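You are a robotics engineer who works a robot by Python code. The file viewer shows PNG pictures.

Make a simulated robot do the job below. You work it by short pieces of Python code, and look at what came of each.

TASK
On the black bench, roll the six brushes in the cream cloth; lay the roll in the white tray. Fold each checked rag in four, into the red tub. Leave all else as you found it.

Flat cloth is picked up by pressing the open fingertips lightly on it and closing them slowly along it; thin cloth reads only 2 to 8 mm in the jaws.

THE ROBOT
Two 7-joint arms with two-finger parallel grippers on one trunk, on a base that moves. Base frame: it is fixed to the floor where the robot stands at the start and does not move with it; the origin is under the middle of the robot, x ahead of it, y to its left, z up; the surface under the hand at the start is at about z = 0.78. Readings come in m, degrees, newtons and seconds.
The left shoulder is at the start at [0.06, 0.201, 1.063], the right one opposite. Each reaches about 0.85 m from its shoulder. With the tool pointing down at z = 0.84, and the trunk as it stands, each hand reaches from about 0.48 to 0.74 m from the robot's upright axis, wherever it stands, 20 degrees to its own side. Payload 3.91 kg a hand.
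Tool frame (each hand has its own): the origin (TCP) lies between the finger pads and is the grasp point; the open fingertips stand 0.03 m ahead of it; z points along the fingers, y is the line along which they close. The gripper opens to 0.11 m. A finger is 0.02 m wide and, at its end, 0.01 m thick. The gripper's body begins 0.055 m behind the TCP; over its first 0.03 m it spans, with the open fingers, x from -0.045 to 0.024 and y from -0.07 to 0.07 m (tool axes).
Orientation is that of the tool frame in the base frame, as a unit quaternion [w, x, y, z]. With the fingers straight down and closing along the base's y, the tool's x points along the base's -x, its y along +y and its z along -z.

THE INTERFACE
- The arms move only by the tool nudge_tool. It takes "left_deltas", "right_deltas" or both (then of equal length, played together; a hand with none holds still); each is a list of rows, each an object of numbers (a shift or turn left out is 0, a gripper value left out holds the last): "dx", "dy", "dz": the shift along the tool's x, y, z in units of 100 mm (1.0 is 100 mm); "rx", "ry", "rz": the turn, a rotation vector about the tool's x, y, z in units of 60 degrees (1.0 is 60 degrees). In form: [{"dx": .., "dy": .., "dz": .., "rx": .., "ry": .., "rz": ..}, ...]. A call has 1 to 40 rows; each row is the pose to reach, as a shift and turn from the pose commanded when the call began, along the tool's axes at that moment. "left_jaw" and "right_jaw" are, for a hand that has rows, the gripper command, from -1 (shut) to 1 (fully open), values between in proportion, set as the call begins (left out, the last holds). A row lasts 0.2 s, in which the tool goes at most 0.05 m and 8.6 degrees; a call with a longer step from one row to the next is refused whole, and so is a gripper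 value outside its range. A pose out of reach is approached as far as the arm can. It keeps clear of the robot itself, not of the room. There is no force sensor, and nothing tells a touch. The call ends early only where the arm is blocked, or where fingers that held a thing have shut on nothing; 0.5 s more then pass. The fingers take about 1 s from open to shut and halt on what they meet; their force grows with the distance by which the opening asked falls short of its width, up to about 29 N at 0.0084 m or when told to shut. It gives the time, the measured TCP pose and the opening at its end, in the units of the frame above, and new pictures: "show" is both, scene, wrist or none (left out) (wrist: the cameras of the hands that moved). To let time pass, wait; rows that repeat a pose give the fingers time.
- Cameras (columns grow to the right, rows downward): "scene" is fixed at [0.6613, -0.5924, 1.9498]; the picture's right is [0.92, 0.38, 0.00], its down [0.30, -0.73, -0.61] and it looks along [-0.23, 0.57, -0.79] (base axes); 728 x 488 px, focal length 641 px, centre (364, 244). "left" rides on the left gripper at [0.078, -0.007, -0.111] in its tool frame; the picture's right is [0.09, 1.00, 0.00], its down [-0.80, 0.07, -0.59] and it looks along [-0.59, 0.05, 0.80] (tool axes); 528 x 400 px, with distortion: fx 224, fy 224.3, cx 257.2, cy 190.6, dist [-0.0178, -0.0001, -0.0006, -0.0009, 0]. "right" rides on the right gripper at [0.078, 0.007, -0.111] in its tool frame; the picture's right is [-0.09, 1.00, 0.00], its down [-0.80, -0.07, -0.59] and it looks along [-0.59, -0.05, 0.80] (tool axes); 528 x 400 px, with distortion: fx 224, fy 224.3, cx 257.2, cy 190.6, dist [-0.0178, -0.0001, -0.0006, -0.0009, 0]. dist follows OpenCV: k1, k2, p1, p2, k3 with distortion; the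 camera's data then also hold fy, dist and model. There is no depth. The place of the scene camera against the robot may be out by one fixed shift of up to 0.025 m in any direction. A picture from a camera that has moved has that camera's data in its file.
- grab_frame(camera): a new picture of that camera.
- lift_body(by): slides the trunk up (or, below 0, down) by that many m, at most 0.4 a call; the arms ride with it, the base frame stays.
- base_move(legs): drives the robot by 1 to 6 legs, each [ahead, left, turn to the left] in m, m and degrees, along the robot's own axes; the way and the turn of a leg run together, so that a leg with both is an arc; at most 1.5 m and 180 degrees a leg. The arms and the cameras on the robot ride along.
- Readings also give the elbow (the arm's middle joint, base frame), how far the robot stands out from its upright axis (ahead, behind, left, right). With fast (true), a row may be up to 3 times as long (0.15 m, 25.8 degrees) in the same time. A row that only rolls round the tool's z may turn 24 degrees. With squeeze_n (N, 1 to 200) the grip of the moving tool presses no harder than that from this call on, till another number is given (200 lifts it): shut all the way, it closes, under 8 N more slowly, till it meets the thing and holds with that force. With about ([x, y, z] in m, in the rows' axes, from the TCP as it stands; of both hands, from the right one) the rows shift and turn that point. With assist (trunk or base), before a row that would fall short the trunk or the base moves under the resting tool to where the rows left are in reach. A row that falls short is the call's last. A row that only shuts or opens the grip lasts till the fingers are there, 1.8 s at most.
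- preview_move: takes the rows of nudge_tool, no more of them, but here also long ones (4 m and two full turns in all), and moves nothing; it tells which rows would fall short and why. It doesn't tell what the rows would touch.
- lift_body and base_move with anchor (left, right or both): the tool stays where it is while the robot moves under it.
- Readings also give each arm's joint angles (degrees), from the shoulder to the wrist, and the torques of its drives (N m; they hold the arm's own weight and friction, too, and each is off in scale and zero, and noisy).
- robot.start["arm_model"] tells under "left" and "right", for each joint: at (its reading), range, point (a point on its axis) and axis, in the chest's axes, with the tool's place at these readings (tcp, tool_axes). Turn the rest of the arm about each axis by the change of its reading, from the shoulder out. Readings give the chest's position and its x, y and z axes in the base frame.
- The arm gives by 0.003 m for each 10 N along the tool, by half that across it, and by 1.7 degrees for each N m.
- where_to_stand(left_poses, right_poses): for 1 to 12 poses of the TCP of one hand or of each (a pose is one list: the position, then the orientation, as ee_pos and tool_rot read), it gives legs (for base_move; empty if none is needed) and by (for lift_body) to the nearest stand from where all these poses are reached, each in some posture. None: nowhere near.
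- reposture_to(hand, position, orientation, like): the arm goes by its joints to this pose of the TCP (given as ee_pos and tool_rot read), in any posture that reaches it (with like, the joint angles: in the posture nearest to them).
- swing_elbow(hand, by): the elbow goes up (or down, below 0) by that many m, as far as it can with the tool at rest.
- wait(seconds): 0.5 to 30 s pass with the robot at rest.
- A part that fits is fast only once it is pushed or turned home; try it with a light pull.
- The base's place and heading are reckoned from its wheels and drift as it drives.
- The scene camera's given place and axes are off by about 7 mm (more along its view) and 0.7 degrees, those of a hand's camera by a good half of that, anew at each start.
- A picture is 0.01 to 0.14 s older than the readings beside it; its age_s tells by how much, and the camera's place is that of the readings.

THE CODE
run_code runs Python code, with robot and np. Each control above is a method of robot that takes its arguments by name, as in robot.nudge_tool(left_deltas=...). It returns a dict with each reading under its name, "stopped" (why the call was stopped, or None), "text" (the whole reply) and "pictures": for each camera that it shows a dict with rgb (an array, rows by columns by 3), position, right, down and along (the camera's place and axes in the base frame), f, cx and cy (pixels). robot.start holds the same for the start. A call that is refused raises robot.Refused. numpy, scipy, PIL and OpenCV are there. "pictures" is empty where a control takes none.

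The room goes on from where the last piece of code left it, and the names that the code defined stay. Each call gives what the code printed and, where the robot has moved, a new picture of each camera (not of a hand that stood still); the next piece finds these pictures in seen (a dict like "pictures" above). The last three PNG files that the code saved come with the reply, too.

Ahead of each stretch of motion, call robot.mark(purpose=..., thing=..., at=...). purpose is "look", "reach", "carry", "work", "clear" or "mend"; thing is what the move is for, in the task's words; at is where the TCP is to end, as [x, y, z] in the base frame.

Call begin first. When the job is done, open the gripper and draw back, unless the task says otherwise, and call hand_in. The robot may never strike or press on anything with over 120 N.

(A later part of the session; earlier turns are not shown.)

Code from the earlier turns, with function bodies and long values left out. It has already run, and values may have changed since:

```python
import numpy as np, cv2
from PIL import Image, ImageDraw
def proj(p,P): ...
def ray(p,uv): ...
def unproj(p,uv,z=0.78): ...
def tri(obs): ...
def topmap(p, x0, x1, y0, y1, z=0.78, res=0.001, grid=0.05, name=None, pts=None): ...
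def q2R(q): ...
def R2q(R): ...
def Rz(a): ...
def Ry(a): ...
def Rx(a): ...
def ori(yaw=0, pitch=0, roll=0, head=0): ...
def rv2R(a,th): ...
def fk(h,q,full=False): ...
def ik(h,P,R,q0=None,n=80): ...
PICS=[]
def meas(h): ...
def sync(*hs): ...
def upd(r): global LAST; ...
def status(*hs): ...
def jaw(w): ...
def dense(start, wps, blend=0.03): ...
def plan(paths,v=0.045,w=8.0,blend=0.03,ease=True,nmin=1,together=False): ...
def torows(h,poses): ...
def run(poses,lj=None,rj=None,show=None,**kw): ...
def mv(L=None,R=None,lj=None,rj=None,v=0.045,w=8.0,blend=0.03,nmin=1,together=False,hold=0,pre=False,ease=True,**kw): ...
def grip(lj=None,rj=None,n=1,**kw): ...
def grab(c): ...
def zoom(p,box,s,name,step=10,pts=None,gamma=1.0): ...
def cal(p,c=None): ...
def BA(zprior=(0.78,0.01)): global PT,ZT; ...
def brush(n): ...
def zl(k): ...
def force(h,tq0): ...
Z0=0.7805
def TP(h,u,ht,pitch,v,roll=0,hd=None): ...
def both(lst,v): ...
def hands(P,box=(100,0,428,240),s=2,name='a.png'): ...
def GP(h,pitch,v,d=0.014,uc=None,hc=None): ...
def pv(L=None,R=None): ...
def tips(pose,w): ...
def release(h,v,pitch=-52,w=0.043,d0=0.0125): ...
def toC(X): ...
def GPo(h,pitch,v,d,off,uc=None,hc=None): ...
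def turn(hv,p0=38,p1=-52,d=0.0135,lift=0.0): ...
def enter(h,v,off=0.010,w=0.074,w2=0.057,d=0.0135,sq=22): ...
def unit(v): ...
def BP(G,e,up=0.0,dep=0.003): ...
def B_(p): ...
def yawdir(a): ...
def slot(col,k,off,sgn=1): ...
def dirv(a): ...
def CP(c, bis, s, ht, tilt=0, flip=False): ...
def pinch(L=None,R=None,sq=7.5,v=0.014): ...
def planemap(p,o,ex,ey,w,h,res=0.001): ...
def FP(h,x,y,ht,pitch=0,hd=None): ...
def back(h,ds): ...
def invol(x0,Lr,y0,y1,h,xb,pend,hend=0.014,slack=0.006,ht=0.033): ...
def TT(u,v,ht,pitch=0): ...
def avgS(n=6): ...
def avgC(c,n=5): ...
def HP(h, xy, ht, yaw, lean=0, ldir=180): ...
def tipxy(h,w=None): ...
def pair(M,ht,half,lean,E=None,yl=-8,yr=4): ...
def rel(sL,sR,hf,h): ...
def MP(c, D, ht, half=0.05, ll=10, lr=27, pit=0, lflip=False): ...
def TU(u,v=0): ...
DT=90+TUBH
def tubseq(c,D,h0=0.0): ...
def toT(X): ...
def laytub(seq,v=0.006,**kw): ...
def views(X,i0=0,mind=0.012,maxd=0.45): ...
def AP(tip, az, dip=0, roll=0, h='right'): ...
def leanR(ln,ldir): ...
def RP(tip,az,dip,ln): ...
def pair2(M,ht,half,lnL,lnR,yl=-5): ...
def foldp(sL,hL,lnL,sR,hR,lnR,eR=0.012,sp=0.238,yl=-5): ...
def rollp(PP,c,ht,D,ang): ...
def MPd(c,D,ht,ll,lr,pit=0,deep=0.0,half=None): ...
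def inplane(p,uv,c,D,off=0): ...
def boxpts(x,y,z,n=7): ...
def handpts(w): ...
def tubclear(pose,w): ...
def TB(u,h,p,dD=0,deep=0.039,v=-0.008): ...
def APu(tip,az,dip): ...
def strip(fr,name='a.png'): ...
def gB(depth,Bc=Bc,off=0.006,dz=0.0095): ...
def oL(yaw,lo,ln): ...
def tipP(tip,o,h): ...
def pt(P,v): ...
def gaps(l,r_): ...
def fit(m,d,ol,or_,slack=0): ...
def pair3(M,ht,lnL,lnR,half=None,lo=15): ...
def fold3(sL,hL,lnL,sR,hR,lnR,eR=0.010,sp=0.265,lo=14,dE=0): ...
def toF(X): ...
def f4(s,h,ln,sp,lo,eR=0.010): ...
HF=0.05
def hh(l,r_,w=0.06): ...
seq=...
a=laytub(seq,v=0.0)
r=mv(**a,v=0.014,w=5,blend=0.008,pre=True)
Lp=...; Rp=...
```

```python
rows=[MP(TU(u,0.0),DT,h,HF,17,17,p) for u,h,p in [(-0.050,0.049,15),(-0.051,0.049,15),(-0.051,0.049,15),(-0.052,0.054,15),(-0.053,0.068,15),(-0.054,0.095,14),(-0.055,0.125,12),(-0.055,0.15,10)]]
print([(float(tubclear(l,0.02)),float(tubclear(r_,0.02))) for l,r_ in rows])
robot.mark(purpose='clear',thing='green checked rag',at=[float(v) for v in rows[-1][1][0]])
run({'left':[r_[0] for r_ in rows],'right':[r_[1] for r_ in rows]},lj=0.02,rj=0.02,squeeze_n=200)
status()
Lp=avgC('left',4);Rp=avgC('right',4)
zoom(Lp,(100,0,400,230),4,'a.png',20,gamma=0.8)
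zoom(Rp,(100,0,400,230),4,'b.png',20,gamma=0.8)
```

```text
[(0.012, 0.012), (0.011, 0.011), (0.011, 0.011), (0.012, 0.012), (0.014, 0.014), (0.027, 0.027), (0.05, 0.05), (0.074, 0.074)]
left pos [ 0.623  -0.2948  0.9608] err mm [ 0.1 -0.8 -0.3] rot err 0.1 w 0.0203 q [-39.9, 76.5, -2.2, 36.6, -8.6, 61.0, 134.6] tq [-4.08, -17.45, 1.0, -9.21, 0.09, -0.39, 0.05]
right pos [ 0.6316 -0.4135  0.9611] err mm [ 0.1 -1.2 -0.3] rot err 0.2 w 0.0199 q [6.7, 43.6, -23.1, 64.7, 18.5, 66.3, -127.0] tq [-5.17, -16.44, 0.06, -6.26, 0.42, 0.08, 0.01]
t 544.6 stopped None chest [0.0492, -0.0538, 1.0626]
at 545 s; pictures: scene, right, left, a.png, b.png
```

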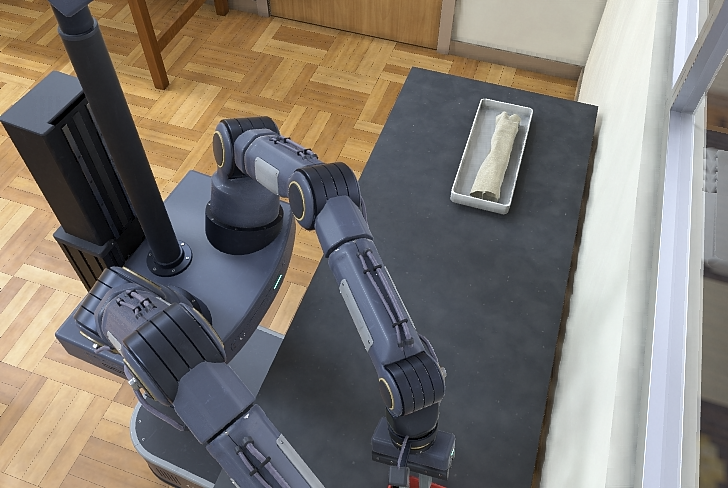

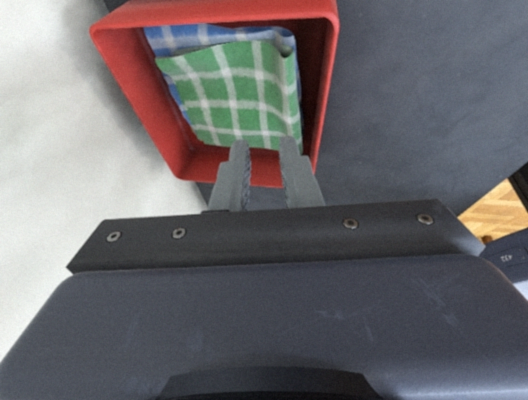

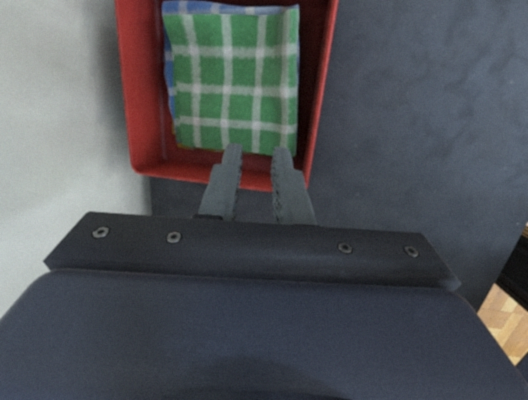

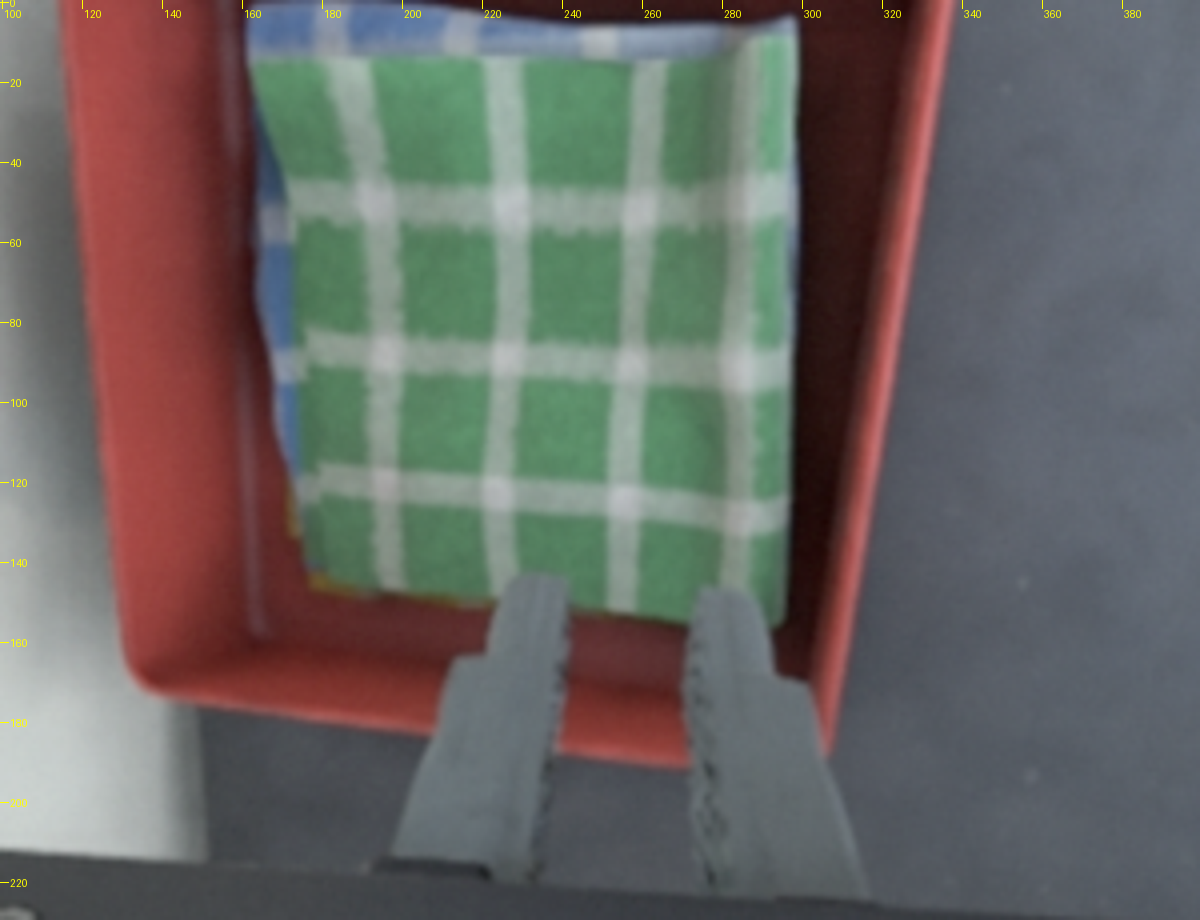

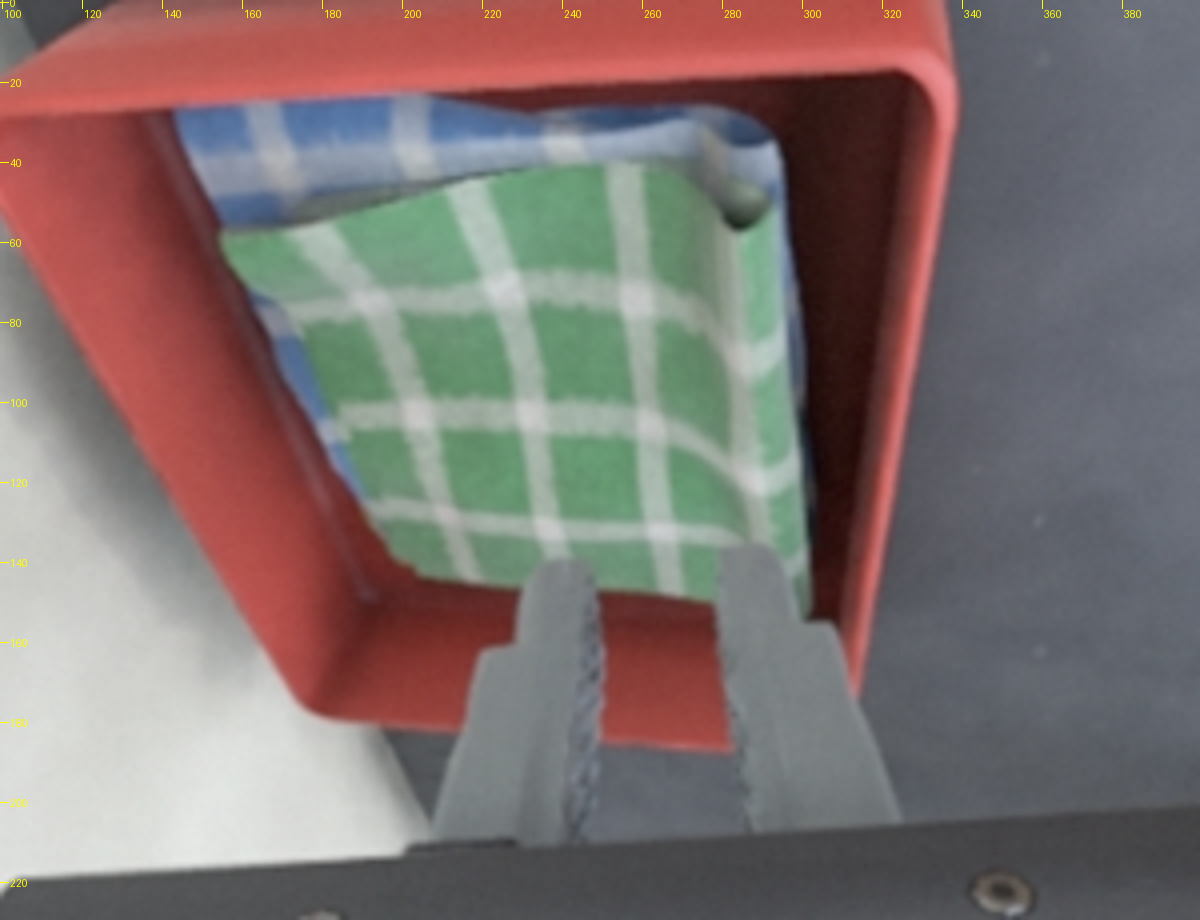

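```python
for n,a_,b_ in [('x',(193,50),(192,75)),('x',(227,51),(226,71)),('x',(259,51),(258,74)),('x',(284,51),(285,92)),('x',(196,123),(212,127)),('x',(255,125),(263,132)),('x',(284,91),(287,120)),('c',(162,15),(155,58)),('c',(297,8),(294,50))]:
    X,er=tri([(Lp,a_),(Rp,b_)]);print(n,toT(X),er)
topmap(Lp,0.56,0.82,-0.48,-0.22,z=0.815,res=0.0004,name='a.png',grid=0.02)
vs=views(np.array([0.55,-0.62,0.78]),0,0.05,1.2);print(vs)
ims=[np.array(Image.fromarray(PICS[v[0]]['rgb'])) for v in vs[::max(1,len(vs)//6)][:6]]
if ims:
    while len(ims)%3: ims.append(ims[0]*0)
    Image.fromarray(np.vstack([np.hstack(ims[i:i+3]) for i in range(0,len(ims),3)])).save('b.png')
```

```text
x [ 0.047 -0.037  0.026] [array([0.3, 0.1]), array([-0.3,  0. ])]
x [ 0.007 -0.039  0.022] [array([0.4, 0.1]), array([-0.5,  0. ])]
x [-0.03  -0.039  0.03 ] [array([0., 0.]), array([-0.,  0.])]
x [-0.06  -0.035  0.056] [array([0.9, 0.1]), array([-0.9,  0. ])]
x [0.047 0.044 0.016] [array([0.3, 0. ]), array([-0.3,  0. ])]
x [-0.031  0.038  0.03 ] [array([-0.9, -0.1]), array([ 0.8, -0. ])]
x [-0.063  0.     0.053] [array([-0.1, -0. ]), array([0., 0.])]
c [ 0.072 -0.064  0.044] [array([1.1, 0.4]), array([-1.1,  0.2])]
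c [-0.068 -0.072  0.052] [array([0.8, 0.1]), array([-0.8,  0. ])]
[(439, 'left', array([142.,  57.]), array([0.54, 0.1 , 1.08]))]
at 545 s; pictures: a.png, b.png
```

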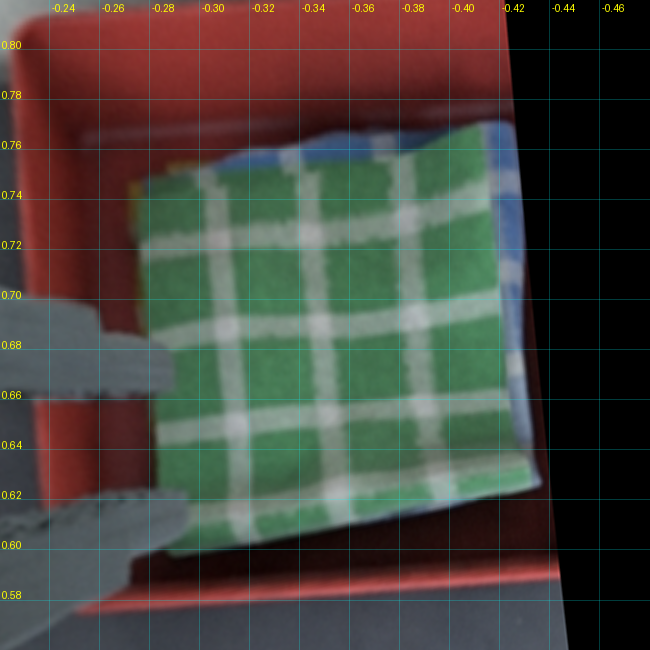

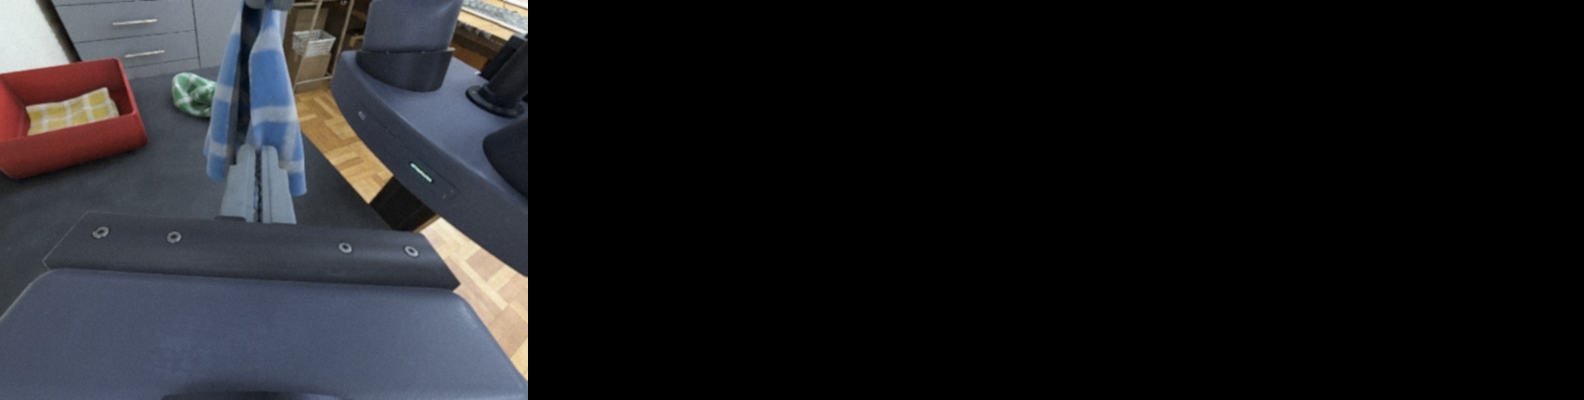

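```python
Lw=[HP('left',(0.59,-0.22),0.20,90,20,110),HP('left',(0.50,0.02),0.26,75,18,140)]
Rw=[HP('right',(0.60,-0.41),0.19,88,18,250),HP('right',(0.48,-0.38),0.26,65,15,215)]
r=mv(L=Lw,R=Rw,together=True,v=0.04,pre=True)
if 'every row' in r['text']:
    robot.mark(purpose='clear',thing='green checked rag',at=[float(v) for v in Rw[-1][0]])
    mv(L=Lw,R=Rw,together=True,v=0.04,lj=0.11,rj=0.11)
    status()
    S=avgS(6);Lp=avgC('left',3);Rp=avgC('right',3)
    zoom(S,(430,80,560,230),7,'a.png',0)
    topmap(S,0.25,0.85,-0.45,0.95,res=0.0012,name='b.png')
```

```text
11 rows: every row is in reach
left pos [0.4944 0.0268 1.0684] err mm [ 0.  -1.  -0.3] rot err 0.2 w 0.11 q [-24.6, 16.9, -2.0, 104.1, -16.2, 50.4, 105.3] tq [-2.69, -7.13, 2.93, -9.03, 0.01, -0.29, 0.08]
right pos [ 0.4749 -0.385   1.0692] err mm [ 0.6 -1.2 -0.3] rot err 0.1 w 0.1096 q [-18.1, 7.5, -34.9, 100.3, -3.3, 58.7, -82.4] tq [-2.65, -5.29, 1.11, -6.02, 0.16, -0.16, -0.06]
t 547.9 stopped None chest [0.0479, -0.0527, 1.0627]
at 548 s; pictures: scene, right, left, a.png, b.png
```

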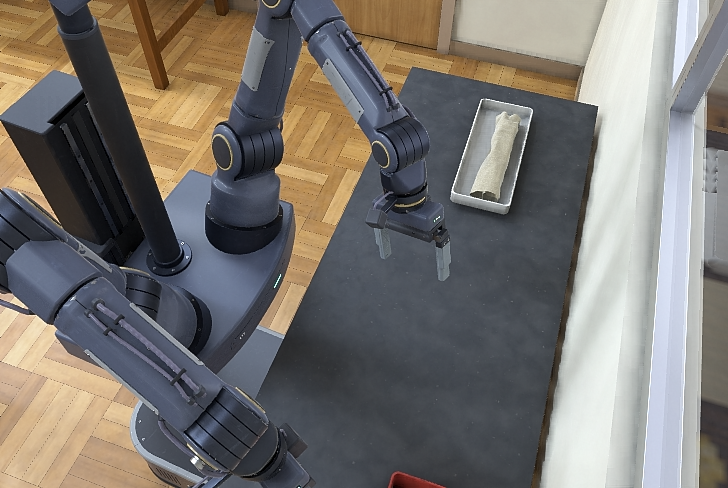

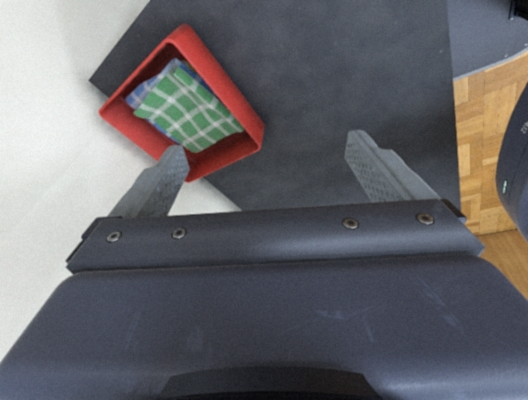

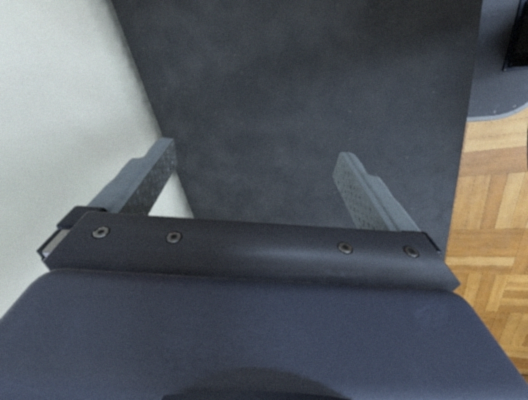

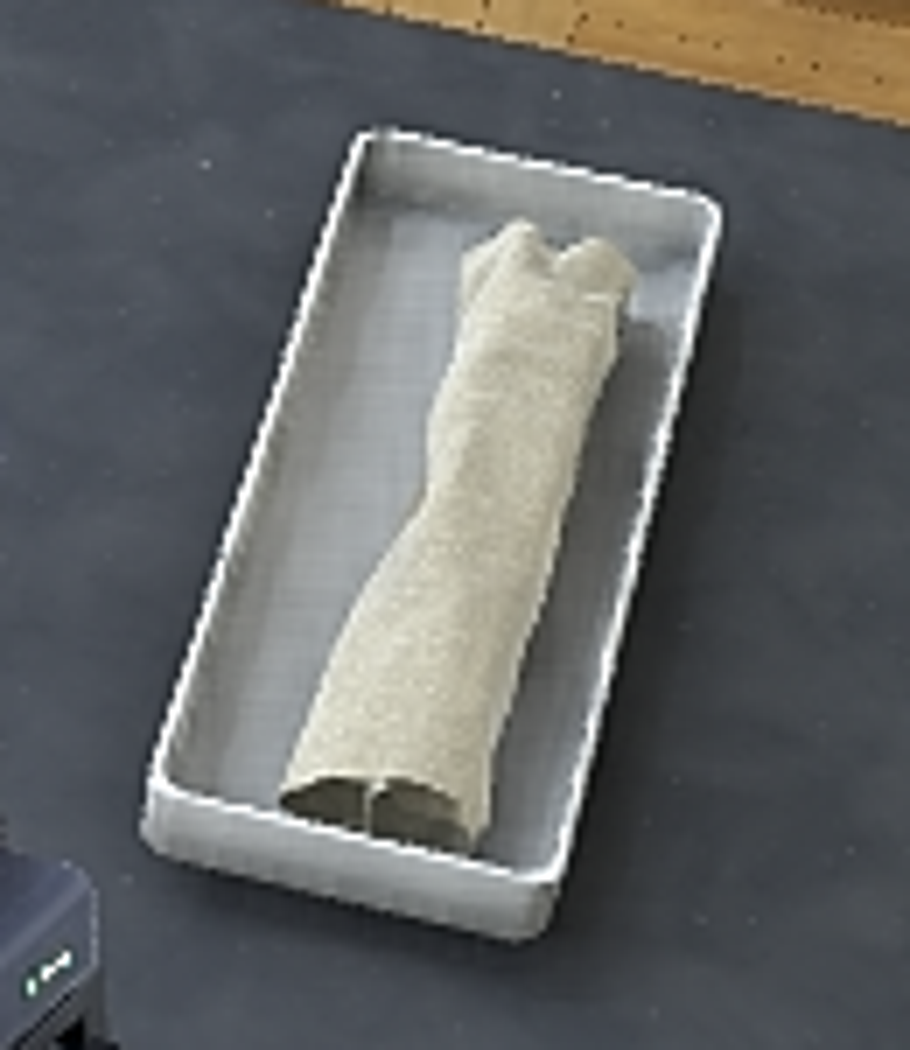

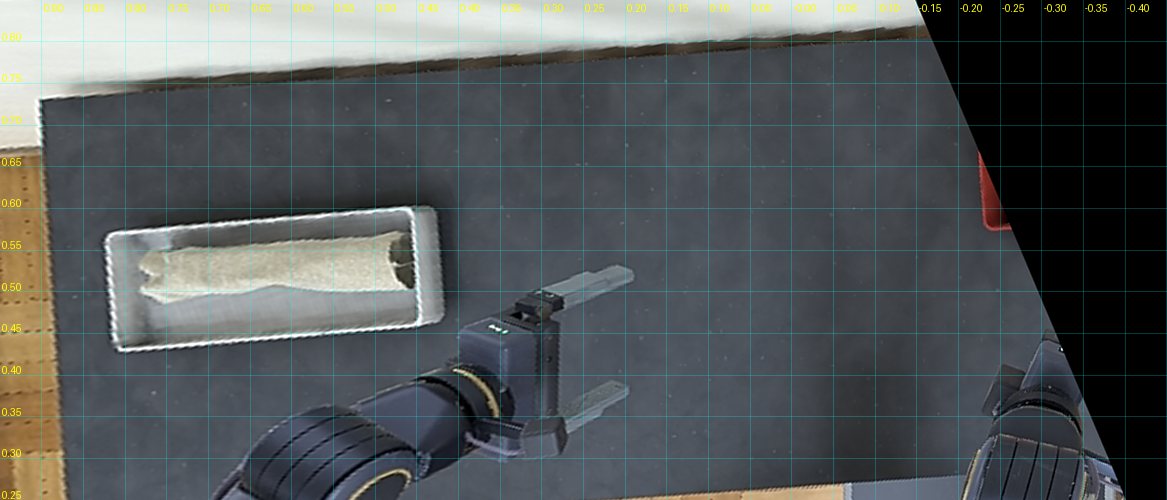

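Request:
hand_in()

```text
Handed in.
```

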